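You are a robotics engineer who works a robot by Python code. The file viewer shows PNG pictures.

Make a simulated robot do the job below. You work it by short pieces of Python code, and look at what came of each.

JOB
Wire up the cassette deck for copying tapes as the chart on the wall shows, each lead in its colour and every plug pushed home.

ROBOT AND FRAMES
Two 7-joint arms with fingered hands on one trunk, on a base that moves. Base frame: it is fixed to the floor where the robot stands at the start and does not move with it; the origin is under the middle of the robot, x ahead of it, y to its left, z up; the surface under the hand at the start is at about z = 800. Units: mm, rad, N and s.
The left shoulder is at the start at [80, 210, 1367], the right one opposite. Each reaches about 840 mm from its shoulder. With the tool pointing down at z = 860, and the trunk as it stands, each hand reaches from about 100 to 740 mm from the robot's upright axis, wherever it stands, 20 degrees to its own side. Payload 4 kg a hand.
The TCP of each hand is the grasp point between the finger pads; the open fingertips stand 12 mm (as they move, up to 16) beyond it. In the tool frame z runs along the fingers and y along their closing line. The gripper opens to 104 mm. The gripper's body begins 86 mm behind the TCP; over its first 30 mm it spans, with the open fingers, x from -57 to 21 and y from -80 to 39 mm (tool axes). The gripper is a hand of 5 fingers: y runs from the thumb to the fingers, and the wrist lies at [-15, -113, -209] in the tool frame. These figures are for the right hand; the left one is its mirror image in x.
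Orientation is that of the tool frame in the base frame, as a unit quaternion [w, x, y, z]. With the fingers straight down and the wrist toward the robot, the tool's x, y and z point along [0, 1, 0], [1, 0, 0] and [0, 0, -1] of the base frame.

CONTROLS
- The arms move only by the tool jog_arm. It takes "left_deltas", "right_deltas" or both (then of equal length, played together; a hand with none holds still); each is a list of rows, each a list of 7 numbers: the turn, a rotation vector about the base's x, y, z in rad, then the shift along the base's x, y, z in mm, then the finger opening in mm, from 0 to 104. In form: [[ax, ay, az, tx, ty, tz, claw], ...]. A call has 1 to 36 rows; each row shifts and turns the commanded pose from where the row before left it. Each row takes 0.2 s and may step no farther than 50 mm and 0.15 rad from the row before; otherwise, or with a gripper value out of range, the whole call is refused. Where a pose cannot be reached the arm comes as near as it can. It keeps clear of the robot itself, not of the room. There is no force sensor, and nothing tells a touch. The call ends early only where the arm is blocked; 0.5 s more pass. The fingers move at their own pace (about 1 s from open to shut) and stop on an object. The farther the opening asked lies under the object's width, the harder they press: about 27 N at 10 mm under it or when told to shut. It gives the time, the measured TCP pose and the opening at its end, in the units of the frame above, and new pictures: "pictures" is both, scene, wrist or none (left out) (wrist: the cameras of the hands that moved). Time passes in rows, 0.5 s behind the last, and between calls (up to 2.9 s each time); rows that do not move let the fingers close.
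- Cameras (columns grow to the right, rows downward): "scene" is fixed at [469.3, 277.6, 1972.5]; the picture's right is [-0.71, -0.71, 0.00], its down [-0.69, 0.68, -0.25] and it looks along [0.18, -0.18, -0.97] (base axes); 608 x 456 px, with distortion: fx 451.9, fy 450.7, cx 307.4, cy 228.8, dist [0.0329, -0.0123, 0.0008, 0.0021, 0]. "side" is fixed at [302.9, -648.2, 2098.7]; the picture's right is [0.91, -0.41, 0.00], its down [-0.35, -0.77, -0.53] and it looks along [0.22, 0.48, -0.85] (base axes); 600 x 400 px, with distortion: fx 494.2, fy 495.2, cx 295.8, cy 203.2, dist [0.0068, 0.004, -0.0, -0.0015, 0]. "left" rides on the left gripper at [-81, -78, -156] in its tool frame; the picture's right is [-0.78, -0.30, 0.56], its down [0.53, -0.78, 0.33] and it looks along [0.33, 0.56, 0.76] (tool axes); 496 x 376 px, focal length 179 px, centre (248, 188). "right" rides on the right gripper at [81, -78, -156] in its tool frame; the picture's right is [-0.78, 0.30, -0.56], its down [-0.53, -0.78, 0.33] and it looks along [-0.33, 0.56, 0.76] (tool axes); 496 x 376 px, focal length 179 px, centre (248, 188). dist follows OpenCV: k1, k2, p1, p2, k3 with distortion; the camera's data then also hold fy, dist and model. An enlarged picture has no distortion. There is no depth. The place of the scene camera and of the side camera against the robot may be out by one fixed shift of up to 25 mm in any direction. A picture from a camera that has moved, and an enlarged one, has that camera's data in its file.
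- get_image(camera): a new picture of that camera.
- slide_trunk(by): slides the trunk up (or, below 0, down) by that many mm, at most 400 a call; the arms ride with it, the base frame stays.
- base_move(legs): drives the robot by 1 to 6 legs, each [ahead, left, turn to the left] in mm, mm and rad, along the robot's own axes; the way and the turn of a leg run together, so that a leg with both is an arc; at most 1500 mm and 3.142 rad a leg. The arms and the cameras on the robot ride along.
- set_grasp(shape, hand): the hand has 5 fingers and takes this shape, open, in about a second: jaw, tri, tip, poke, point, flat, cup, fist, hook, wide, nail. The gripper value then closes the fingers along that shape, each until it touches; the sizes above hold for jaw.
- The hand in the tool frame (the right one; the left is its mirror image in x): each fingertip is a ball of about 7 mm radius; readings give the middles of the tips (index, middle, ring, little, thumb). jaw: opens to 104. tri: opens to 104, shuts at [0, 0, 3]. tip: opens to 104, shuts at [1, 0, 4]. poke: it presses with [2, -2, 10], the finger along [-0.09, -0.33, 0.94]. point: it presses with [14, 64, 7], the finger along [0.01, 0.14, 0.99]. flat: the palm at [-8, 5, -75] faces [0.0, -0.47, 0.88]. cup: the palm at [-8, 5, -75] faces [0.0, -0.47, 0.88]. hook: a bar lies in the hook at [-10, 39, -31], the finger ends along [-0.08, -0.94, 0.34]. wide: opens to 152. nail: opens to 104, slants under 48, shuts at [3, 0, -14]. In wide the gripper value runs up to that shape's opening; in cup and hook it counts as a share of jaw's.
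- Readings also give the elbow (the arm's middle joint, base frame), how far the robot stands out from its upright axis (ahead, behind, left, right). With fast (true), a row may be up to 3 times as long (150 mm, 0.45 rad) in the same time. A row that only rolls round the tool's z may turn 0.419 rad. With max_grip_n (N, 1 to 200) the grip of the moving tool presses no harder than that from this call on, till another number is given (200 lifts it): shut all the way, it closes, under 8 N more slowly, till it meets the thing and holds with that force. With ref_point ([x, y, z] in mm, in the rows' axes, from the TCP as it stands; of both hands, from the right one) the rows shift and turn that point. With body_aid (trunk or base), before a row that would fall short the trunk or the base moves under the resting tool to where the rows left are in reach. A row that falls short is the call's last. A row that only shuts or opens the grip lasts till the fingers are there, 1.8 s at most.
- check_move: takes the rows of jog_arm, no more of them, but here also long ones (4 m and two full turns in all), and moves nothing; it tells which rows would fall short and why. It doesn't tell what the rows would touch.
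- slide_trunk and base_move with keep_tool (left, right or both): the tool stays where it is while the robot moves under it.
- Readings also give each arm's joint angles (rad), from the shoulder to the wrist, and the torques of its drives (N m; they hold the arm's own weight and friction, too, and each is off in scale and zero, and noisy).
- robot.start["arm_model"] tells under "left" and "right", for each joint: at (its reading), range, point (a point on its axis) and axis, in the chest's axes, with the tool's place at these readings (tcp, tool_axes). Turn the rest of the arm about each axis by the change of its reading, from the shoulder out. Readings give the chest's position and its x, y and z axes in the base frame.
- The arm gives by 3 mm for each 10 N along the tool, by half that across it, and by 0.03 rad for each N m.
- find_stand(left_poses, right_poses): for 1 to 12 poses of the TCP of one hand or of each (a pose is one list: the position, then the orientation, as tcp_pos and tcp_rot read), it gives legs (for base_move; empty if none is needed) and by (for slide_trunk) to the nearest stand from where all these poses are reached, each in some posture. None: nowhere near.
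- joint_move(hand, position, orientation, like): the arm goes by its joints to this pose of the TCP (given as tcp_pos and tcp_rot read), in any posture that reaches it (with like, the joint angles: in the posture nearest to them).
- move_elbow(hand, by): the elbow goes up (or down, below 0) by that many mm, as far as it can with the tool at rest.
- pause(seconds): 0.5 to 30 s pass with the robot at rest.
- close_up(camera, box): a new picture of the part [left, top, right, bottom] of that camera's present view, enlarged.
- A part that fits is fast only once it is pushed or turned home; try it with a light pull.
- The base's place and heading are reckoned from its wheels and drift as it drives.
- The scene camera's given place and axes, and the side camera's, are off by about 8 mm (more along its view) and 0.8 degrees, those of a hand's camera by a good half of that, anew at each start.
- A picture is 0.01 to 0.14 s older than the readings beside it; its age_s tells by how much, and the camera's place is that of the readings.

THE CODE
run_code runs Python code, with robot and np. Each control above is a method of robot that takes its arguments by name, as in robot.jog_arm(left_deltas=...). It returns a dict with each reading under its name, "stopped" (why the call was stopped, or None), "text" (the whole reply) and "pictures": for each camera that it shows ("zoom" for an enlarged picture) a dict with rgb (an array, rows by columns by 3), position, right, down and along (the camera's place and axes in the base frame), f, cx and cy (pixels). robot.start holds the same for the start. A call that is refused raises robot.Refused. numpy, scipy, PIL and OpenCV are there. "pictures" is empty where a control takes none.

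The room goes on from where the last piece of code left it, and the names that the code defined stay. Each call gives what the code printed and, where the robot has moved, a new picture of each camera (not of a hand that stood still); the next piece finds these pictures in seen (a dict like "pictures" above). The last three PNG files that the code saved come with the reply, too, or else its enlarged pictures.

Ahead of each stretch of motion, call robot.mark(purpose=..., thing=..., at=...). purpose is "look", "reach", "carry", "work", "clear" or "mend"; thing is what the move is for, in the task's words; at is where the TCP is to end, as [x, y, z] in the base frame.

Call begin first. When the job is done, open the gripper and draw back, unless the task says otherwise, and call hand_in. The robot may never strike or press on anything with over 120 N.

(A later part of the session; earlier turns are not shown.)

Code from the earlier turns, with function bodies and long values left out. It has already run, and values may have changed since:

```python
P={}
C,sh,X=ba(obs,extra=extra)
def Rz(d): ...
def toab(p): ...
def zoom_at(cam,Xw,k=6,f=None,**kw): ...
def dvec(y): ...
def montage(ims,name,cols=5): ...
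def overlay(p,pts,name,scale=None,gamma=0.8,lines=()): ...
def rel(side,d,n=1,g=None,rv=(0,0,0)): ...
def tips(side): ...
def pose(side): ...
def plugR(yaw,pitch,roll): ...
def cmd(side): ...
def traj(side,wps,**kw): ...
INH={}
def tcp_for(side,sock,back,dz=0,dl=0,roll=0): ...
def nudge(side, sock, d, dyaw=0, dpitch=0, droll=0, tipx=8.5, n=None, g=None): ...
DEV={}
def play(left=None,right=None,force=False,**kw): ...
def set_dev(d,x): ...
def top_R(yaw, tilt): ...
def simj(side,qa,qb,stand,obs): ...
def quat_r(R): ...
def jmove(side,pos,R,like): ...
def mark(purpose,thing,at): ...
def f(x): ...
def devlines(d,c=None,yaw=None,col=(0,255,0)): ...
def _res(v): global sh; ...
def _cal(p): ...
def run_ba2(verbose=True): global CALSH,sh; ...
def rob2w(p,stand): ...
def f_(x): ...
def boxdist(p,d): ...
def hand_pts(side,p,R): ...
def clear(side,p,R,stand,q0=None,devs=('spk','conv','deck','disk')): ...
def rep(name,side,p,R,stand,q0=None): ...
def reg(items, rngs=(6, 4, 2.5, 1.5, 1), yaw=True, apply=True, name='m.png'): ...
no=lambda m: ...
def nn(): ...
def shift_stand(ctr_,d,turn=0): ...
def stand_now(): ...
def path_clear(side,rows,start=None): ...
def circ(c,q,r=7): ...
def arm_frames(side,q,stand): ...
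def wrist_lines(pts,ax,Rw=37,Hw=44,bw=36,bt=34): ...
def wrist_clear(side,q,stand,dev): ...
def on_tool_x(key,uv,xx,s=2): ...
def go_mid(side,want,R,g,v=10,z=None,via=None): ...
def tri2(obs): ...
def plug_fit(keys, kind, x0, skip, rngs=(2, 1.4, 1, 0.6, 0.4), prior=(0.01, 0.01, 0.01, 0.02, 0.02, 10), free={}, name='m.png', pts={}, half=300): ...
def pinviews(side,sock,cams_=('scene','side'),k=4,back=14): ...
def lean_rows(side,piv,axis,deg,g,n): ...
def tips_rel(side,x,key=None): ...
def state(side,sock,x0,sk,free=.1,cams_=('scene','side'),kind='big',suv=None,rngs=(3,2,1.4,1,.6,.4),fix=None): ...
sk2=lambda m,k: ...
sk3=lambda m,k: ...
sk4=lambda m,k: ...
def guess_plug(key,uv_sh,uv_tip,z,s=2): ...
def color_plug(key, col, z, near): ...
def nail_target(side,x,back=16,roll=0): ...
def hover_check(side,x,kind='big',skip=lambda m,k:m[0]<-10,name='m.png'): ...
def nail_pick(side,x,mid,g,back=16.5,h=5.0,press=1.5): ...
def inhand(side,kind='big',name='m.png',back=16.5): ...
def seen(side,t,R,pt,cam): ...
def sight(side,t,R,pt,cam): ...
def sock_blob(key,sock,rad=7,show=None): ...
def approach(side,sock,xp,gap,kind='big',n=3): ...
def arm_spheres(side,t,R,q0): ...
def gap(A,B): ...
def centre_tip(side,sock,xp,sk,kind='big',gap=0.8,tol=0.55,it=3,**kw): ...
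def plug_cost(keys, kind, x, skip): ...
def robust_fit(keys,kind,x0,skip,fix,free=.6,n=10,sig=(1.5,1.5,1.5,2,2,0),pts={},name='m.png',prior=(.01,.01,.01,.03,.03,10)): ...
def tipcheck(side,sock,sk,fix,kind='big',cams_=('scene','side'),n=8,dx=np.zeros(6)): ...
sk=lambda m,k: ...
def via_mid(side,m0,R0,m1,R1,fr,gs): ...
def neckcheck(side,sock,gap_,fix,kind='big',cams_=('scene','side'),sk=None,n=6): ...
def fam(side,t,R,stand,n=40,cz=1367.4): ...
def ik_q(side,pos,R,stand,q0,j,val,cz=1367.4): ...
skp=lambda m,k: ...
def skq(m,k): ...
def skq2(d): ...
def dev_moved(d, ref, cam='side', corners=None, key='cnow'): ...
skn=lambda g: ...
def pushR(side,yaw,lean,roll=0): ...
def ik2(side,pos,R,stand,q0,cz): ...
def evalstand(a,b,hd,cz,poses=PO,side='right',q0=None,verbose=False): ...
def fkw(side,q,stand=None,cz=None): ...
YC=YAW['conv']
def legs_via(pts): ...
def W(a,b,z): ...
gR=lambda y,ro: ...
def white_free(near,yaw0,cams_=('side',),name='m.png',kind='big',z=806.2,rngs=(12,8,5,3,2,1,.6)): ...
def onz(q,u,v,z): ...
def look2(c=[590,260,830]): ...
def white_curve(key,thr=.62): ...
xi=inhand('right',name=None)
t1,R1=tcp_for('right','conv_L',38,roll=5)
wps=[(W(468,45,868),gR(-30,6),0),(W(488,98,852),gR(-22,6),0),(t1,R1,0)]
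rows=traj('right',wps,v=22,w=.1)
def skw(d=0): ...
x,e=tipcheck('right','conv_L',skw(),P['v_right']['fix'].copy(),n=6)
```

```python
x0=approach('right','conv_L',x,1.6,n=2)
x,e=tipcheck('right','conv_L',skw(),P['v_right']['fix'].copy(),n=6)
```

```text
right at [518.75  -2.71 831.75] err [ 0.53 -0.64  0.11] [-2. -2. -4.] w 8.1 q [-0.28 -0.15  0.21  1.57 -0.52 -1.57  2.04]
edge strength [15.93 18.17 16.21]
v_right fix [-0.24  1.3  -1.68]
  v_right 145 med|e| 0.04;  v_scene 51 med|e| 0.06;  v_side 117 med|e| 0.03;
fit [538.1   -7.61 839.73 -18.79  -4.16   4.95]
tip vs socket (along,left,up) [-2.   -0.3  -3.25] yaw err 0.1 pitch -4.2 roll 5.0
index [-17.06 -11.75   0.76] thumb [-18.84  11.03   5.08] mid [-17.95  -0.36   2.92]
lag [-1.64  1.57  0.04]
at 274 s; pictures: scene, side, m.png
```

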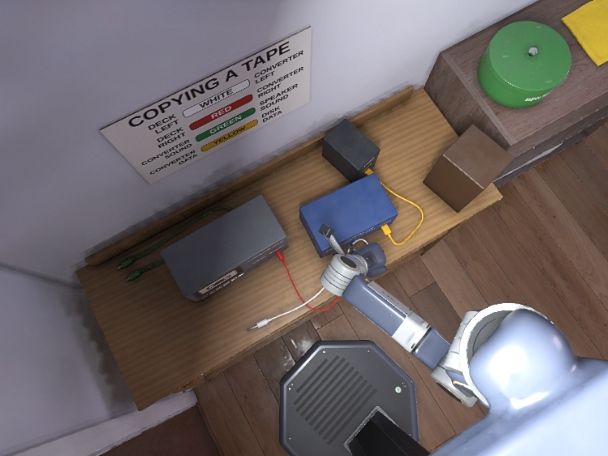

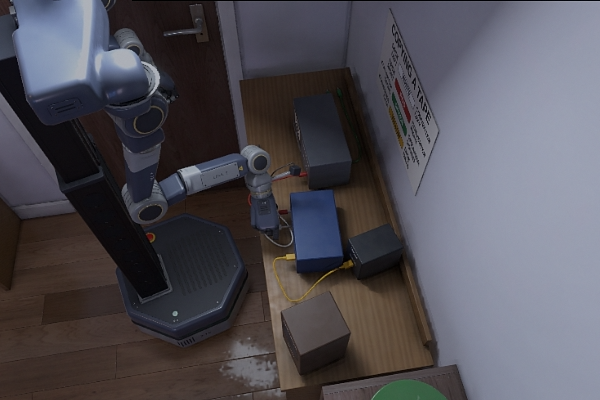

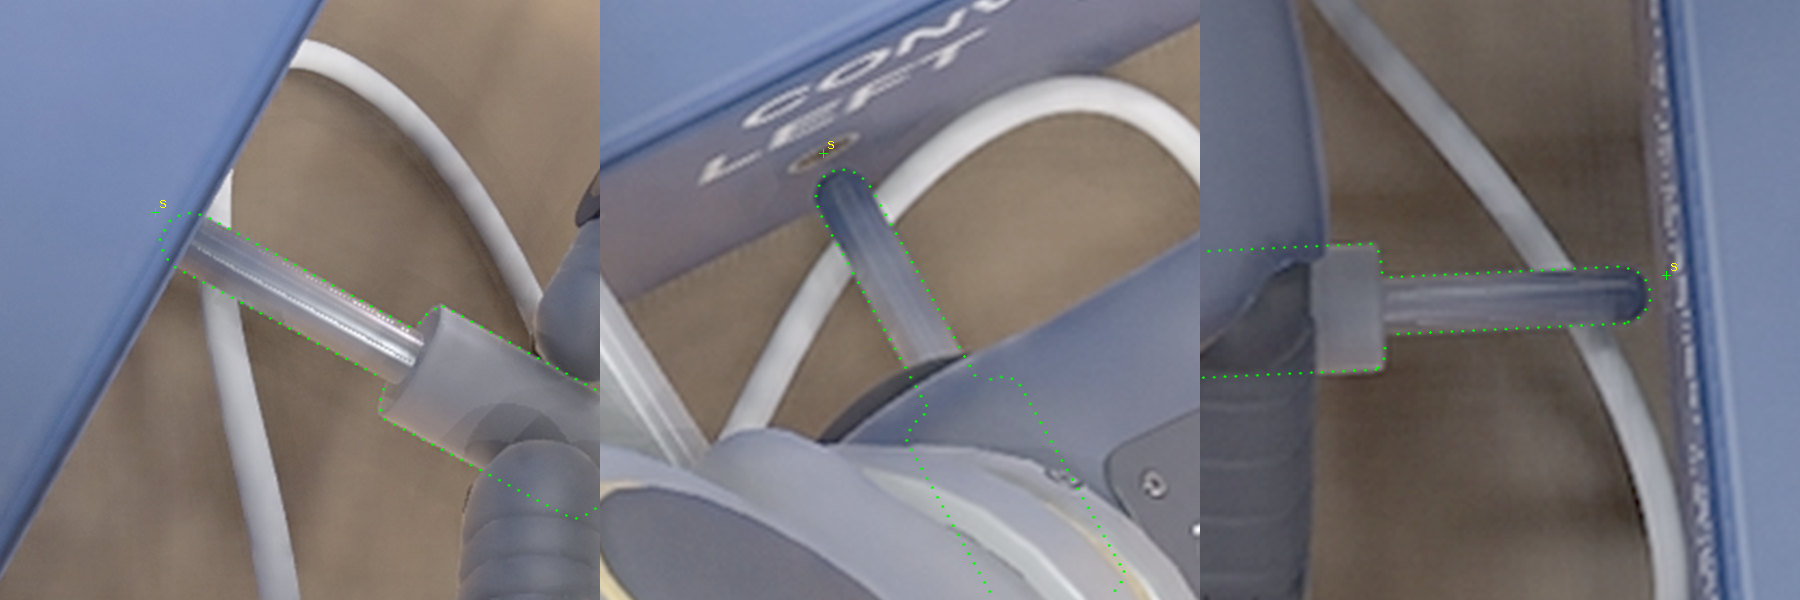

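```python
rows=nudge('right','conv_L',[0,.3,3.0],dpitch=2.5,tipx=30,n=2)
play(right=rows,max_grip_n=11,blend=0)
x,e=tipcheck('right','conv_L',skw(),P['v_right']['fix'].copy(),n=6)
```

```text
right at [519.69  -2.25 832.88] err [ 1.02 -0.34  0.39] [ 1. -5. -4.] w 7.5 q [-0.29 -0.18  0.2   1.59 -0.53 -1.54  2.08]
edge strength [16.01 17.6  15.72]
v_right fix [-0.31  0.97 -0.63]
  v_right 145 med|e| 0.08;  v_scene 51 med|e| 0.04;  v_side 117 med|e| 0.03;
fit [539.75  -6.14 841.82 -18.85  -2.48   5.11]
tip vs socket (along,left,up) [-0.86  1.6  -0.28] yaw err 0.0 pitch -2.5 roll 5.1
index [-16.94 -12.95   3.49] thumb [-19.54  11.52   4.18] mid [-18.24  -0.71   3.84]
lag [-2.32  0.74  0.43]
at 274 s; pictures: scene, side, m.png
```

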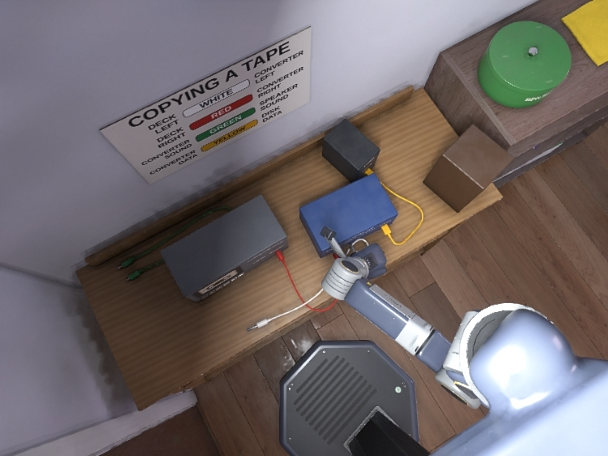

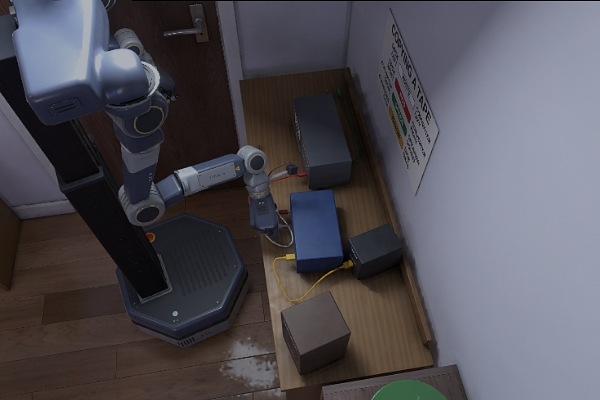

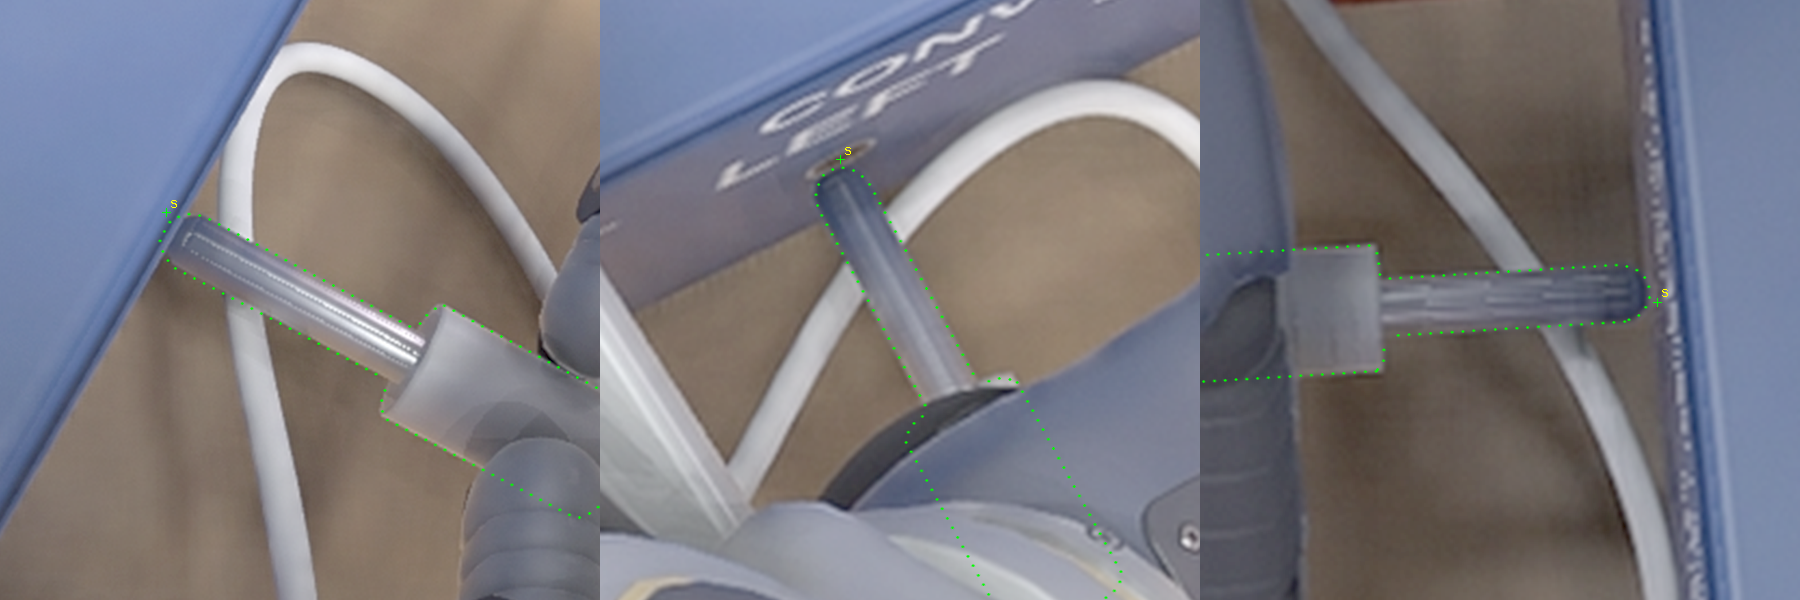

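```python
rows=nudge('right','conv_L',[-.2,-1.5,.4],dpitch=1.2,tipx=30,n=2)
play(right=rows,blend=0)
x,e=tipcheck('right','conv_L',skw(),P['v_right']['fix'].copy(),n=5)
```

```text
right at [517.88  -3.8  831.73] err [-0.31 -0.47 -0.11] [ 3.  1. -3.] w 7.2 q [-0.28 -0.2   0.2   1.59 -0.53 -1.52  2.1 ]
edge strength [16.61 18.24 15.69]
v_right fix [ 1.53  1.55 -0.94]
  v_right 145 med|e| 0.04;  v_scene 51 med|e| 0.04;  v_side 117 med|e| 0.03;
fit [538.28  -7.62 839.82 -19.01  -2.5    5.08]
tip vs socket (along,left,up) [-1.78 -0.36 -2.29] yaw err -0.2 pitch -2.5 roll 5.1
index [-17.6  -11.84   3.67] thumb [-19.16  11.87   5.3 ] mid [-18.38   0.02   4.48]
lag [-0.56  1.86  0.38]
at 275 s; pictures: scene, side, m.png
```

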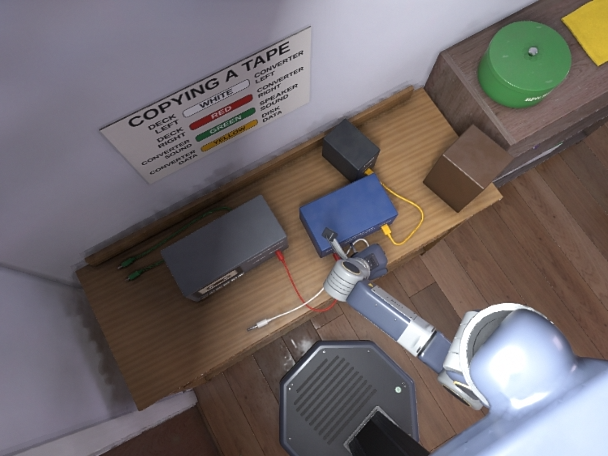

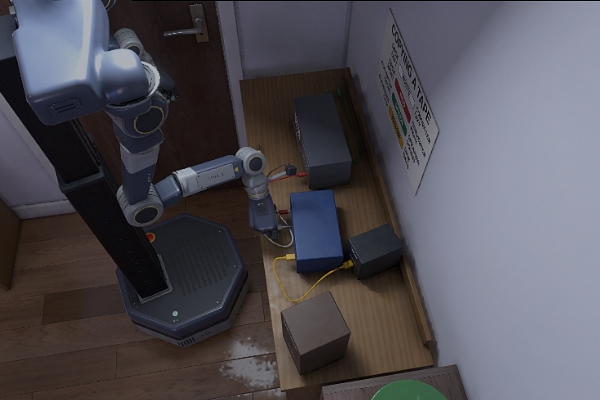

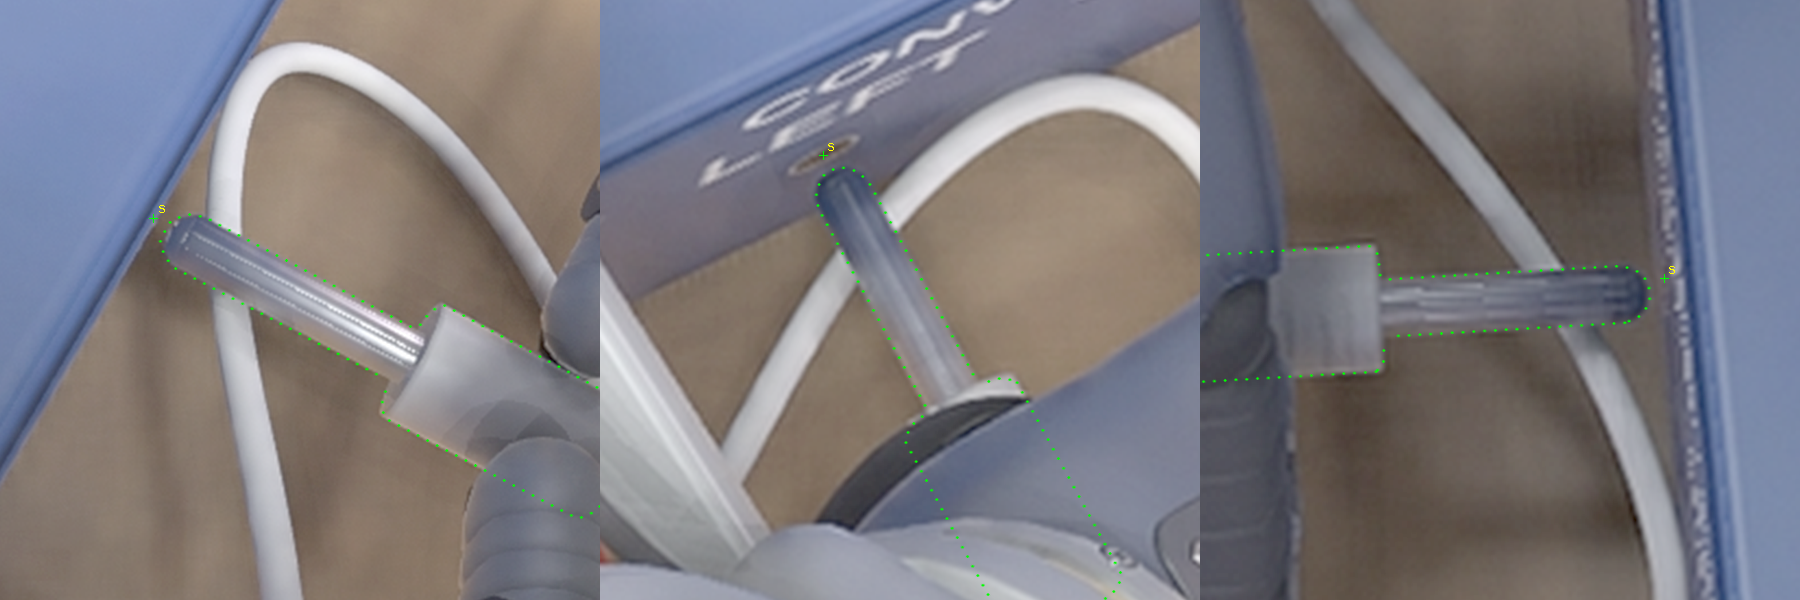

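```python
rows=nudge('right','conv_L',[.4,.3,2.2],tipx=30,n=1)
play(right=rows,blend=0)
x,e=tipcheck('right','conv_L',skw(),P['v_right']['fix'].copy(),n=5)
```

```text
right at [517.96  -3.35 834.7 ] err [-0.7  -0.17  0.65] [ 5.  1. -2.] w 6.7 q [-0.29 -0.2   0.19  1.6  -0.53 -1.52  2.1 ]
edge strength [17.08 18.22 15.37]
v_right fix [ 1.57  0.53 -1.  ]
  v_right 143 med|e| 0.04;  v_scene 51 med|e| 0.04;  v_side 117 med|e| 0.03;
fit [537.41  -8.   842.18 -20.09  -3.41   5.27]
tip vs socket (along,left,up) [-2.51 -1.57 -0.4 ] yaw err -1.2 pitch -3.4 roll 5.3
index [-17.01 -13.3    2.33] thumb [-19.21  11.15   5.26] mid [-18.11  -1.08   3.8 ]
lag [ 0.81  1.   -0.45]
at 276 s; pictures: scene, side, m.png
```

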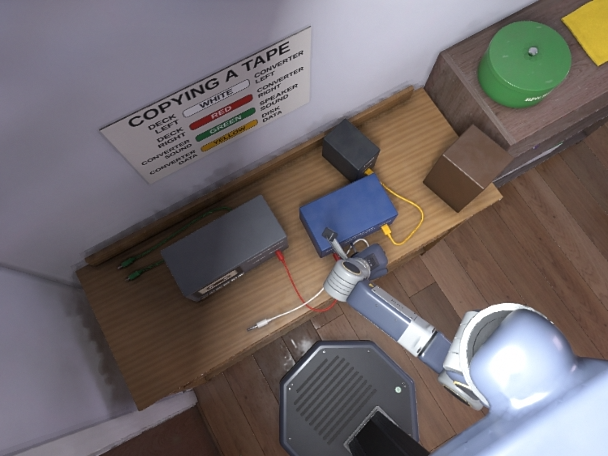

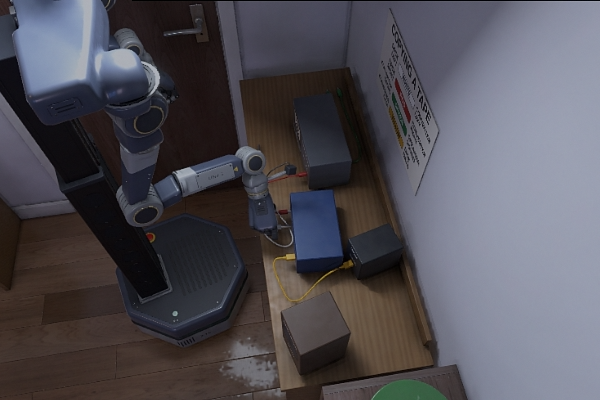

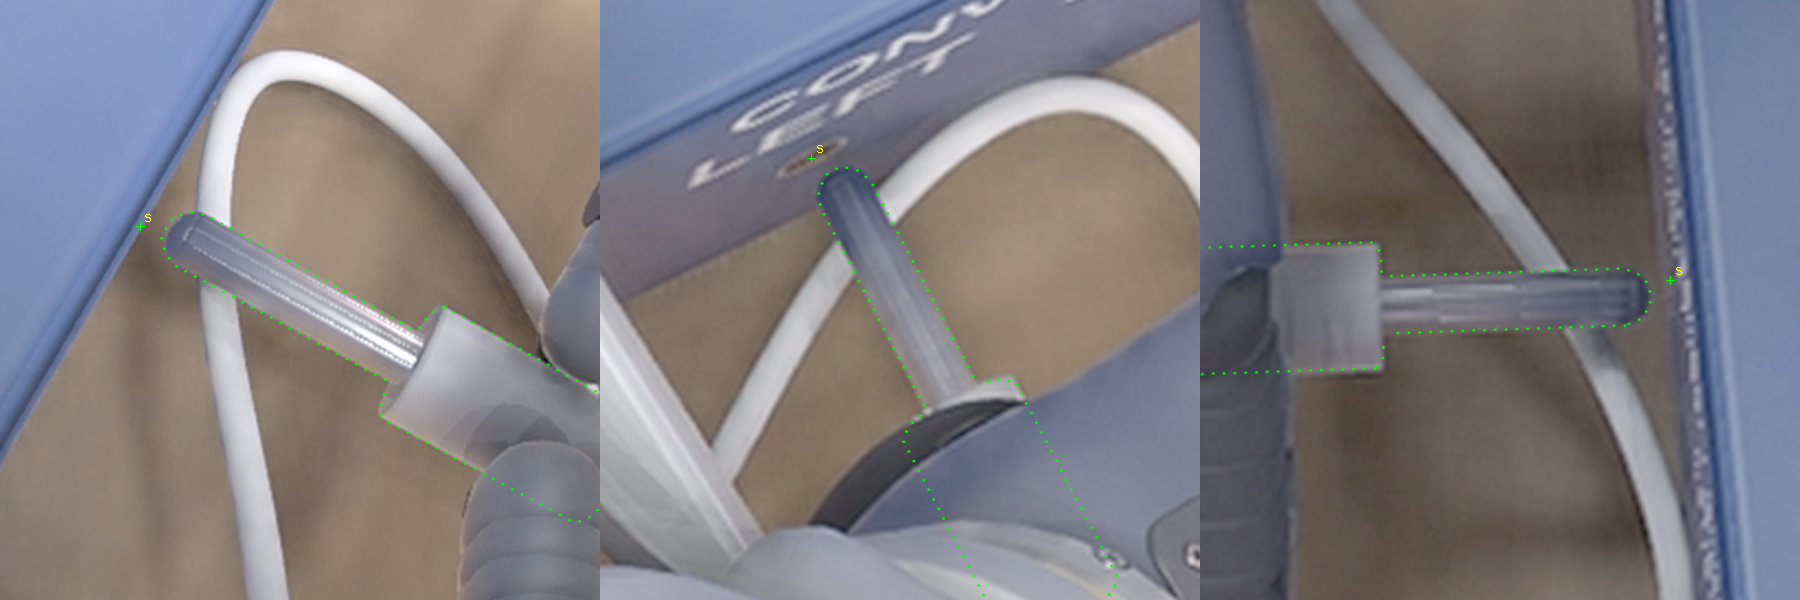

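```python
n_=dvec(YC); l_=np.array([-n_[1],n_[0],0])
mark('work','white plug into converter LEFT',cmd('right')[0]+24*n_)
rows=nudge('right','conv_L',[1.2,2.0,.9],tipx=30,n=1)+rel('right',6.5*n_+[0,0,.3],2)
play(right=rows,blend=0)
x,e=tipcheck('right','conv_L',skw(4),P['v_right']['fix'].copy(),n=6)
```

```text
right at [526.83  -4.21 835.72] err [ 0.23 -0.43  0.48] [ 4. -1. -4.] w 6.6 q [-0.28 -0.17  0.2   1.58 -0.54 -1.53  2.08]
edge strength [15.56 16.52 14.66]
v_right fix [ 1.64  1.29 -0.92]
  v_right 124 med|e| 0.04;  v_scene 15 med|e| 0.06;  v_side 80 med|e| 0.03;
fit [546.85  -9.27 843.05 -21.12  -5.76   5.15]
tip vs socket (along,left,up) [ 6.72 -0.26 -0.75] yaw err -2.3 pitch -5.8 roll 5.1
index [-17.08 -13.23   1.72] thumb [-19.77  11.2    4.46] mid [-18.43  -1.02   3.09]
lag [-0.86  1.53 -0.1 ]
at 277 s; pictures: scene, right, side, m.png
```

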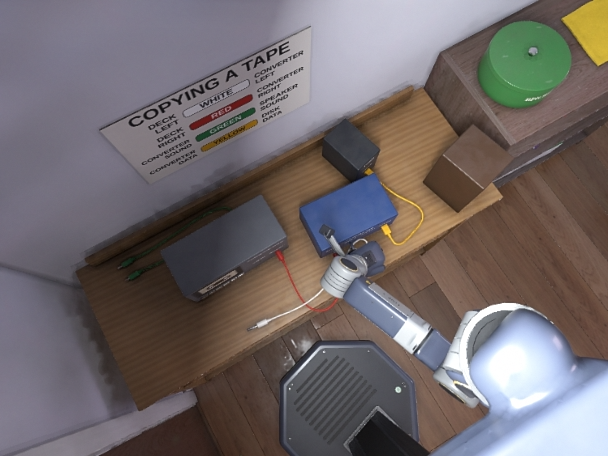

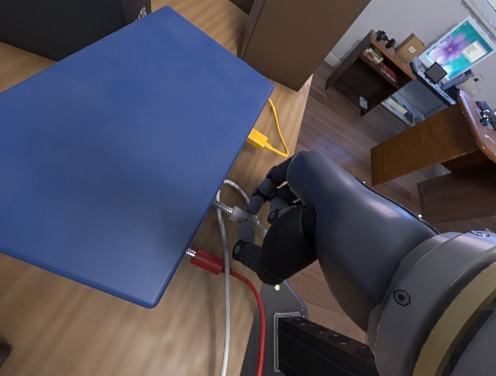

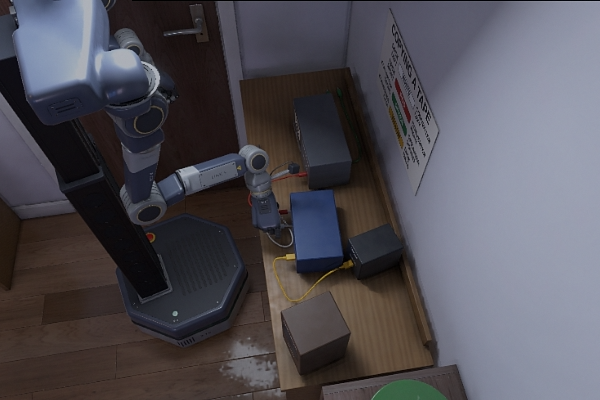

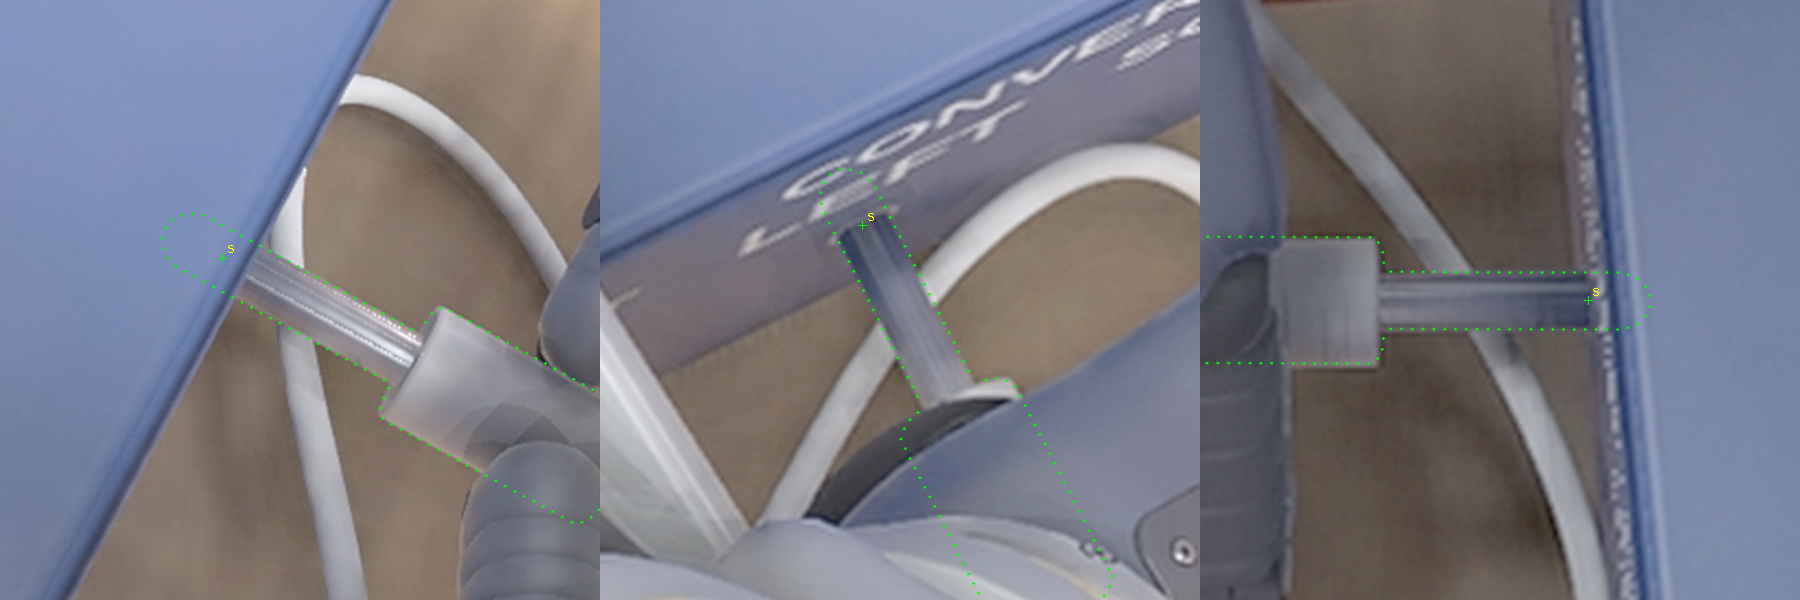

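```python
zoom_at('side',DEV['conv']['c'],k=3,key='cref_side'); zoom_at('scene',DEV['conv']['c'],k=3,key='cref_scene')
REFC={'cref_side':DEV['conv']['c'].copy(),'cref_scene':DEV['conv']['c'].copy()}; REFX={k:{c:X[c].copy() for c in DEV['conv']['loc']} for k in REFC}
play(right=rel('right',1.5*n_-1.4*l_+[0,0,-3.6],2)+rel('right',3*n_,1),blend=0)
play(right=rel('right',[0,0,0],1)+rel('right',12.5*n_,4),max_grip_n=22,blend=0)
dev_moved('conv','cref_scene','scene',['conv_tBL','conv_tBR','conv_tFR']);
x=neckcheck('right','conv_L',10,P['v_right']['fix'].copy(),cams_=('side',),sk=lambda m,k:m[0]>6 or (m[0]<-5 if k!='v_right' else (m[0]<-27 or -22<m[0]<-8)))
```

```text
right at [529.88  -6.11 832.01] err [-0.52  0.44  0.36] [ 3. -0. -3.] w 6.6 q [-0.28 -0.16  0.21  1.56 -0.54 -1.51  2.08]
right at [537.9   -9.27 831.52] err [-4.32  1.33 -0.13] [ 3.  4. -6.] w 6.0 q [-0.27 -0.12  0.22  1.53 -0.55 -1.51  2.05]
moved {'conv_tBL': (array([0., 0.]), 1.0), 'conv_tBR': (array([0., 0.]), 1.0), 'conv_tFR': (array([0., 0.]), 1.0)}
edge strength [12.91 15.68]
v_right fix [ 1.18  0.19 -1.14]
  v_right 67 med|e| 0.04;  v_side 53 med|e| 0.04;
fit [557.48 -14.56 841.09 -18.5    1.17  -0.  ]
tip vs socket (along,left,up) [-11.34  -0.65   0.29] yaw err 0.3 pitch 1.2 roll -0.0
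index [-17.29 -13.12   0.92] thumb [-18.47  11.4    3.92] mid [-17.88  -0.86   2.42]
lag [4.23 1.2  0.91] w 6.0
at 279 s; pictures: scene, right, side, m.png
```

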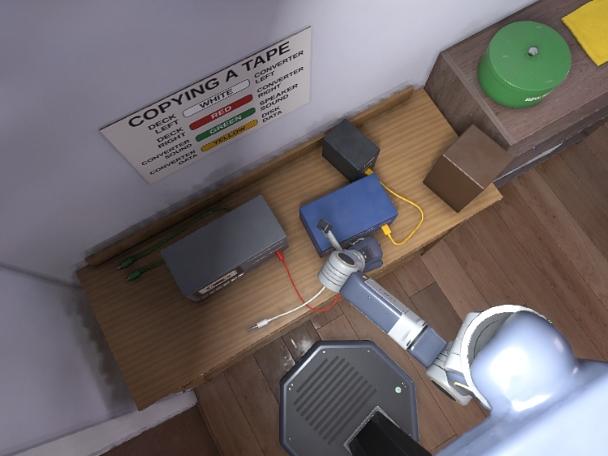

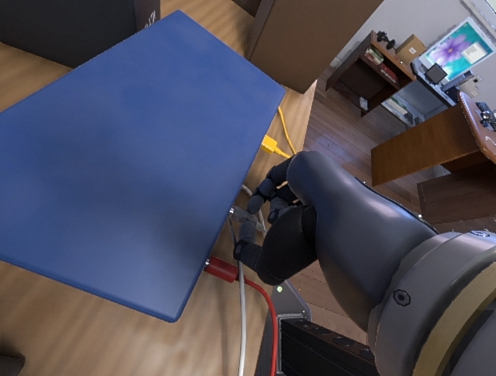

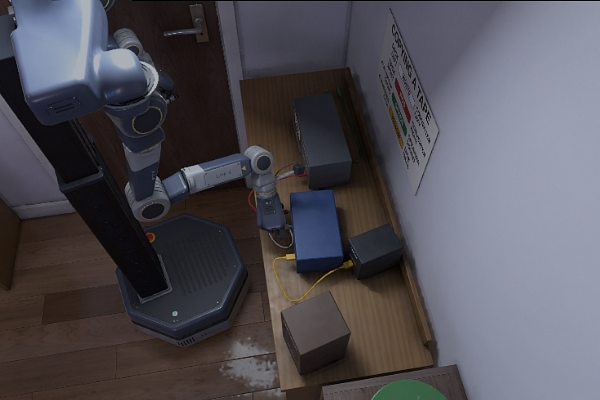

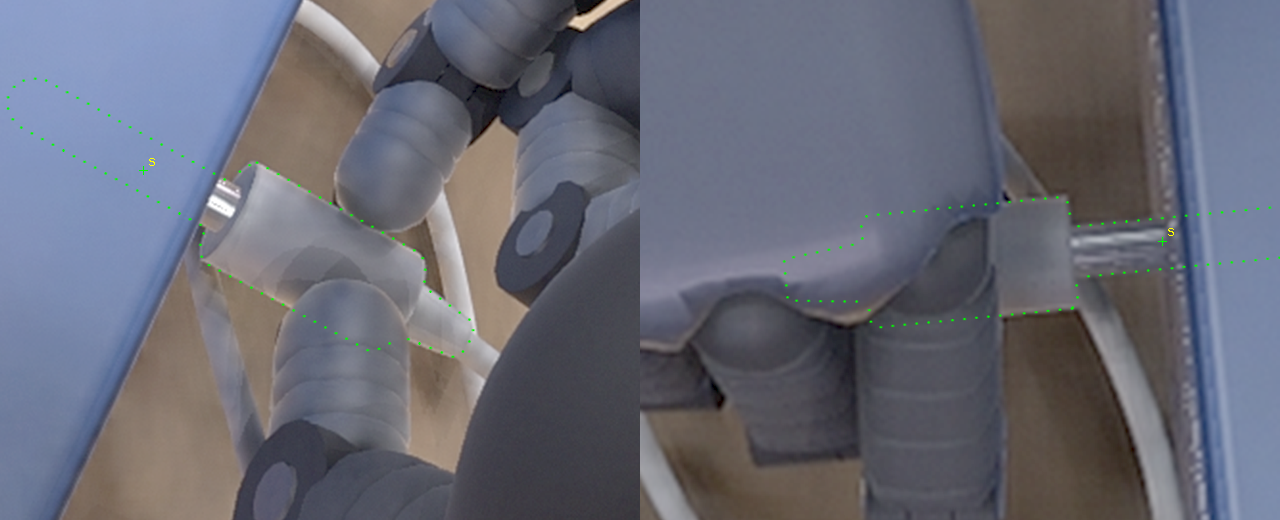

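```python
play(right=rel('right',5*n_-.3*l_,2),blend=0)
dev_moved('conv','cref_scene','scene',['conv_tBL','conv_tBR','conv_tFR']);
x=neckcheck('right','conv_L',7,P['v_right']['fix'].copy(),cams_=('side',),sk=lambda m,k:m[0]>3 or (m[0]<-5 if k!='v_right' else (m[0]<-27 or -22<m[0]<-8)))
```

```text
right at [543.84 -11.33 830.53] err [-3.02  1.17 -1.11] [ 2.  1. -4.] w 5.8 q [-0.26 -0.1   0.23  1.52 -0.55 -1.5   2.04]
moved {'conv_tBL': (array([0., 0.]), 1.0), 'conv_tBR': (array([0., 0.]), 1.0), 'conv_tFR': (array([0., 0.]), 1.0)}
edge strength [11.6 15.3]
v_right fix [1.34 0.15 0.47]
  v_right 66 med|e| 0.08;  v_side 38 med|e| 0.09;
fit [559.21 -14.99 840.74 -17.77   1.45  -0.  ]
tip vs socket (along,left,up) [-9.56 -0.49 -0.06] yaw err 1.1 pitch 1.4 roll -0.0
index [-12.31 -12.85   1.49] thumb [-14.17  10.     5.29] mid [-13.24  -1.42   3.39]
lag [2.47 0.63 2.28] w 5.8
at 280 s; pictures: scene, right, side, m.png
```

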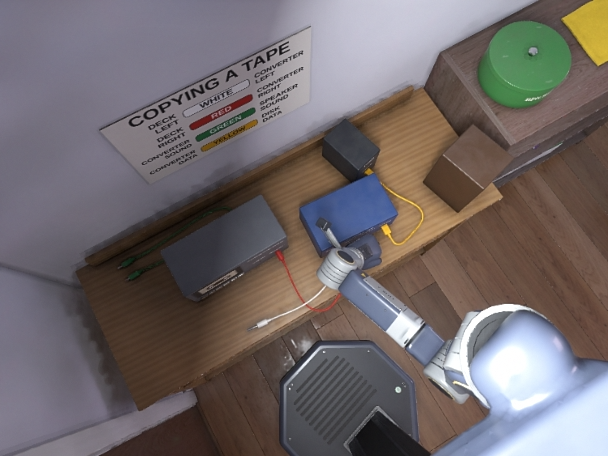

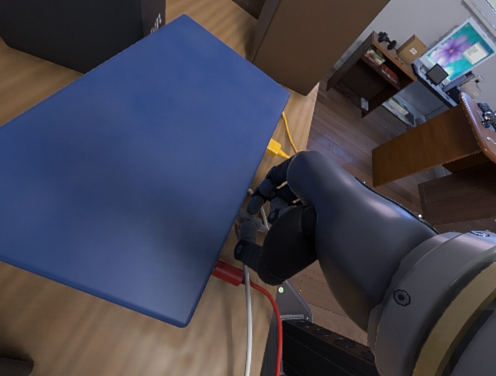

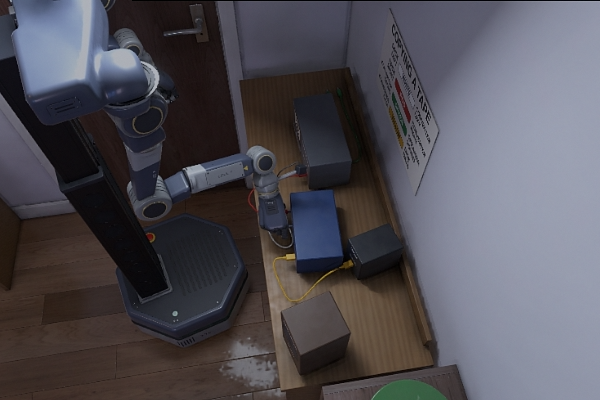

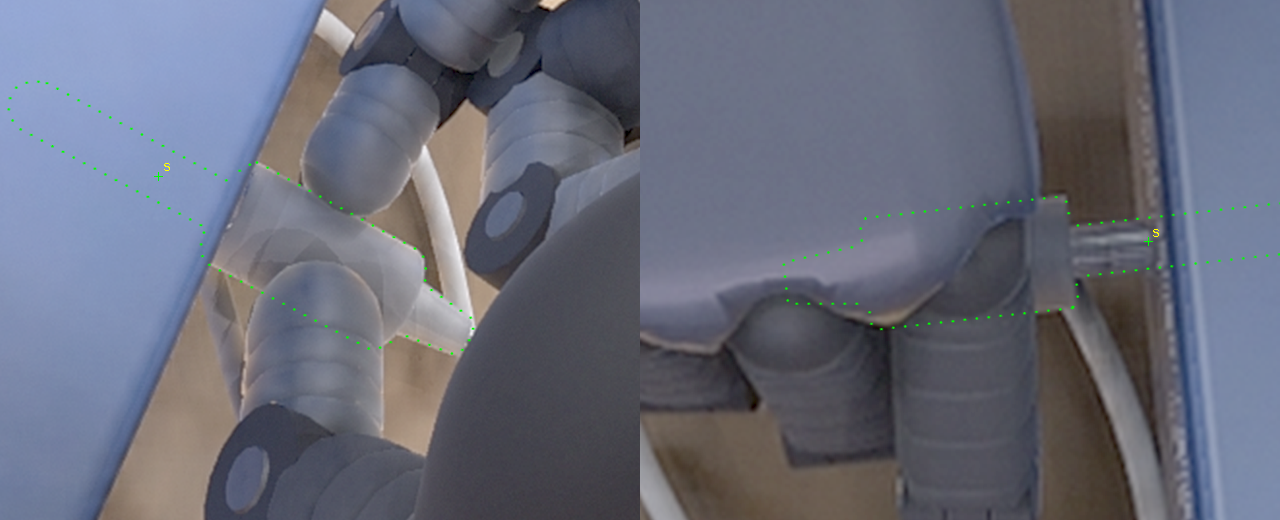

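```python
T_=tips('right'); fx=P['v_right']['fix']; mid=Rz(-YC)@((T_[0]+T_[4])/2+fx-x[:3]); print(mid)
lag=Rz(-YC)@(cmd('right')[0]-pose('right')[0])-np.array([-1,1.2,.2])
d=Rz(YC)@(np.array([-35,-.6,.5])-mid-lag); print(Rz(-YC)@d)
rows=rel('right',-Rz(YC)@lag,1,g=19)+rel('right',[0,0,0],1,g=19)+rel('right',d+Rz(YC)@lag,3,g=19)
play(right=rows,blend=0)
x=neckcheck('right','conv_L',9.5,fx.copy(),cams_=('side',),sk=lambda m,k:m[0]>5 or m[0]<(-14 if k!='v_right' else -24))
```

```text
[-13.29  -1.67   3.05]
[-25.18   1.64  -4.63]
right at [524.14  -3.57 828.68] err [ 0.58 -0.77  1.67] [ 4. -1. -4.] w 19.4 q [-0.28 -0.17  0.19  1.56 -0.54 -1.51  2.1 ]
edge strength [18.63 17.46]
v_right fix [0.76 0.02 0.29]
  v_right 122 med|e| 0.01;  v_side 84 med|e| 0.03;
fit [559.   -15.9  842.69 -18.74   0.72  -0.  ]
tip vs socket (along,left,up) [-9.47 -1.42  1.89] yaw err 0.1 pitch 0.7 roll -0.0
index [-33.61 -17.83  -2.25] thumb [-35.55  15.81   1.71] mid [-34.58  -1.01  -0.27]
lag [-1.83  1.08 -0.95] w 19.4
at 282 s; pictures: scene, right, side, m.png
```

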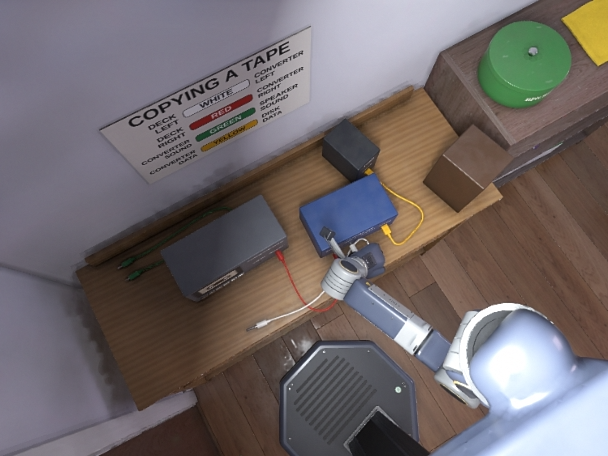

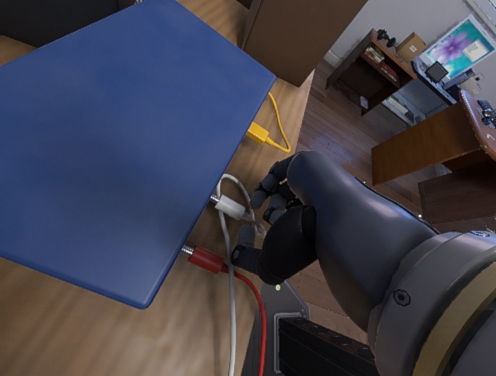

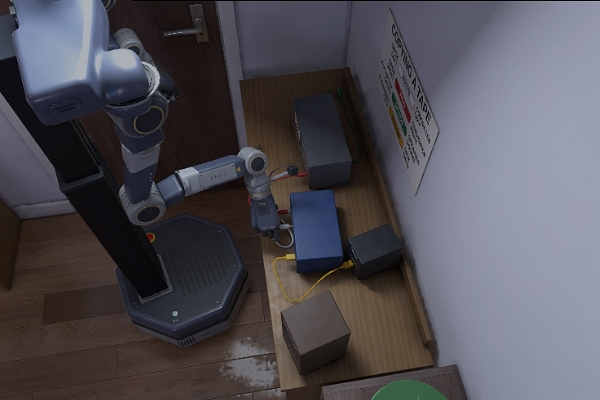

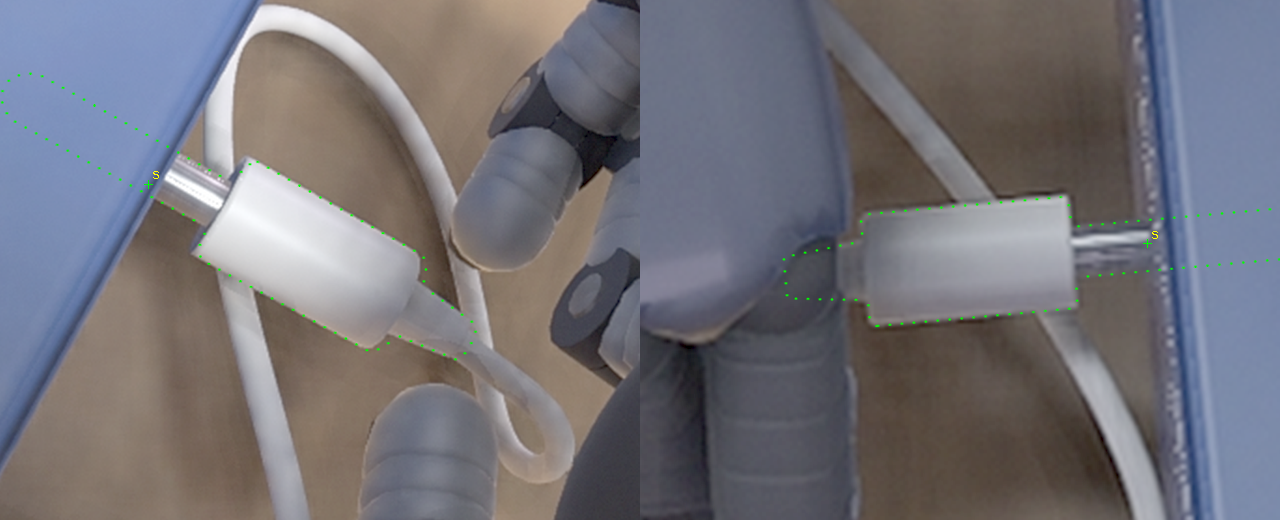

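```python
play(right=rel('right',.5*l_,1,g=0),max_grip_n=14,blend=0)
play(right=rel('right',12*n_,4,g=0),blend=0)
dev_moved('conv','cref_scene','scene',['conv_tBL','conv_tBR','conv_tFR']);
x=neckcheck('right','conv_L',4,fx.copy(),cams_=('side',),sk=lambda m,k:m[0]>0.5 or m[0]<(-14 if k!='v_right' else -22) or (k=='v_right' and m[0]>-6))
```

```text
right at [523.88  -3.48 827.65] err [ 0.15 -1.15  0.64] [ 4.  0. -5.] w 0.1 q [-0.28 -0.17  0.19  1.56 -0.54 -1.51  2.1 ]
right at [530.22  -6.47 827.18] err [-4.86 -0.26  0.16] [ 3.  3. -6.] w 0.1 q [-0.27 -0.15  0.21  1.54 -0.55 -1.5   2.08]
moved {'conv_tBL': (array([0., 0.]), 1.0), 'conv_tBR': (array([0., 0.]), 1.0), 'conv_tFR': (array([0., 0.]), 1.0)}
edge strength [19.18 18.53]
v_right fix [ 1.24 -0.23  0.17]
  v_right 62 med|e| 0.01;  v_side 67 med|e| 0.03;
fit [563.57 -16.74 841.35 -18.89   0.88   0.  ]
tip vs socket (along,left,up) [-4.87 -0.74  0.55] yaw err -0.0 pitch 0.9 roll 0.0
index [-30.19  -7.68   0.84] thumb [-33.75   7.3    2.99] mid [-31.97  -0.19   1.91]
lag [3.13 2.27 0.36] w 0.1
at 285 s; pictures: scene, right, side, m.png
```

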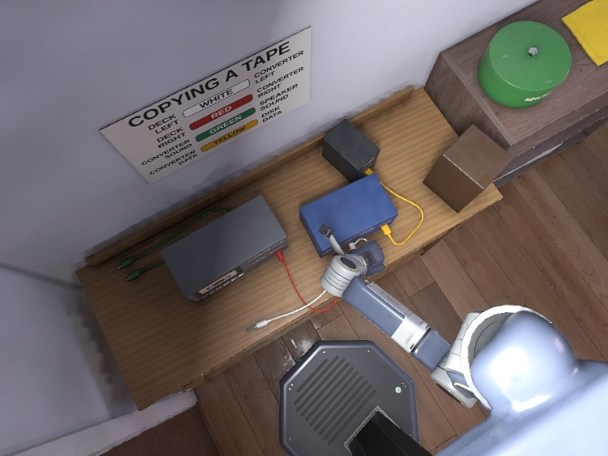

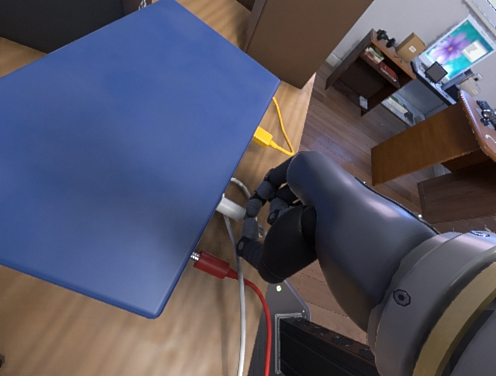

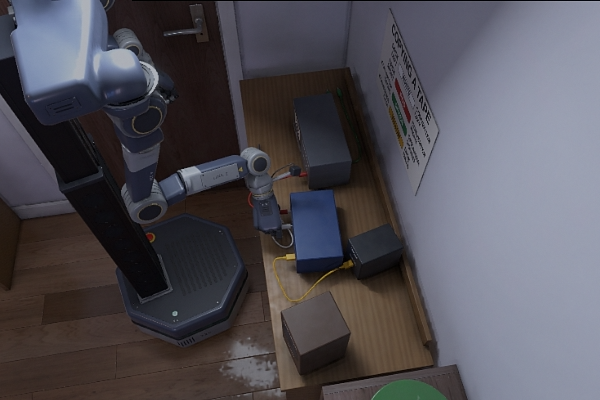

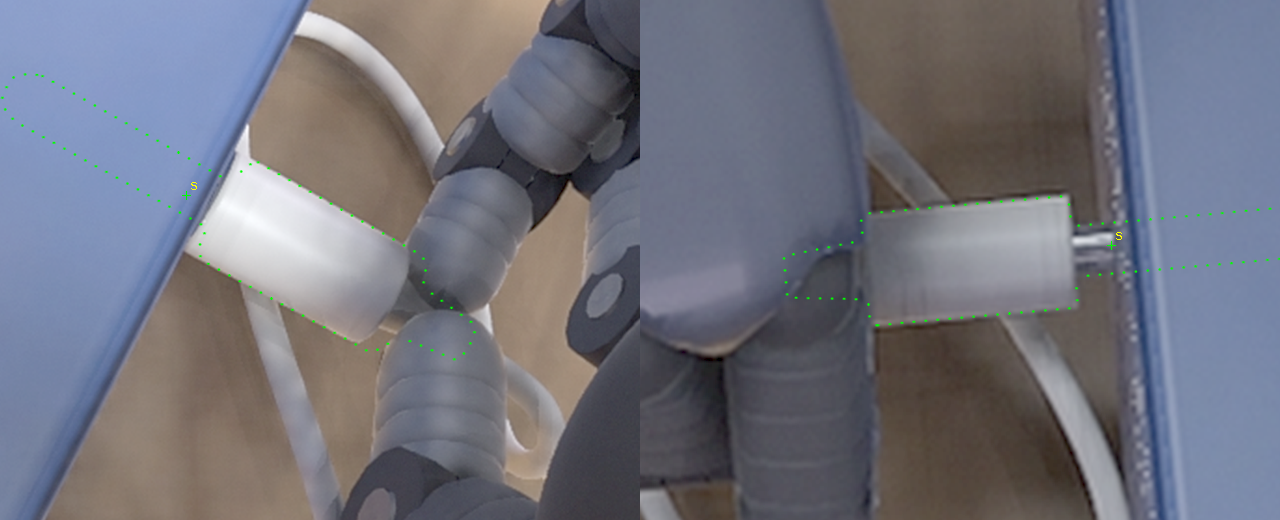

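```python
play(right=rel('right',6*n_-.5*l_,2,g=0),blend=0)
dev_moved('conv','cref_scene','scene',['conv_tBL','conv_tBR','conv_tFR']);
skh=lambda m,k:m[0]>-1.5 or m[0]<(-24 if k!='v_right' else -25.5) or (k=='v_right' and m[0]>-8)
x=neckcheck('right','conv_L',0.5,fx.copy(),cams_=('side','scene'),sk=lambda m,k:skh(m,k) or (k=='v_scene' and m[0]<-10))
```

```text
right at [534.21  -8.42 826.93] err [-6.39  0.21 -0.09] [ 3.  4. -6.] w 0.1 q [-0.27 -0.13  0.21  1.52 -0.55 -1.5   2.07]
moved {'conv_tBL': (array([0., 0.]), 1.0), 'conv_tBR': (array([0., 0.]), 1.0), 'conv_tFR': (array([0., 0.]), 1.0)}
edge strength [18.59 18.71 20.  ]
v_right fix [ 1.4   0.38 -1.68]
  v_right 70 med|e| 0.01;  v_side 90 med|e| 0.09;  v_scene 34 med|e| 0.05;
fit [569.17 -18.02 840.5  -18.82   1.23  -0.  ]
tip vs socket (along,left,up) [ 0.84 -0.14 -0.3 ] yaw err 0.0 pitch 1.2 roll -0.0
index [-32.24  -8.12  -0.22] thumb [-35.77   6.87   1.94] mid [-34.01  -0.63   0.86]
lag [5.38 2.3  0.66] w 0.1
at 285 s; pictures: scene, right, side, m.png
```

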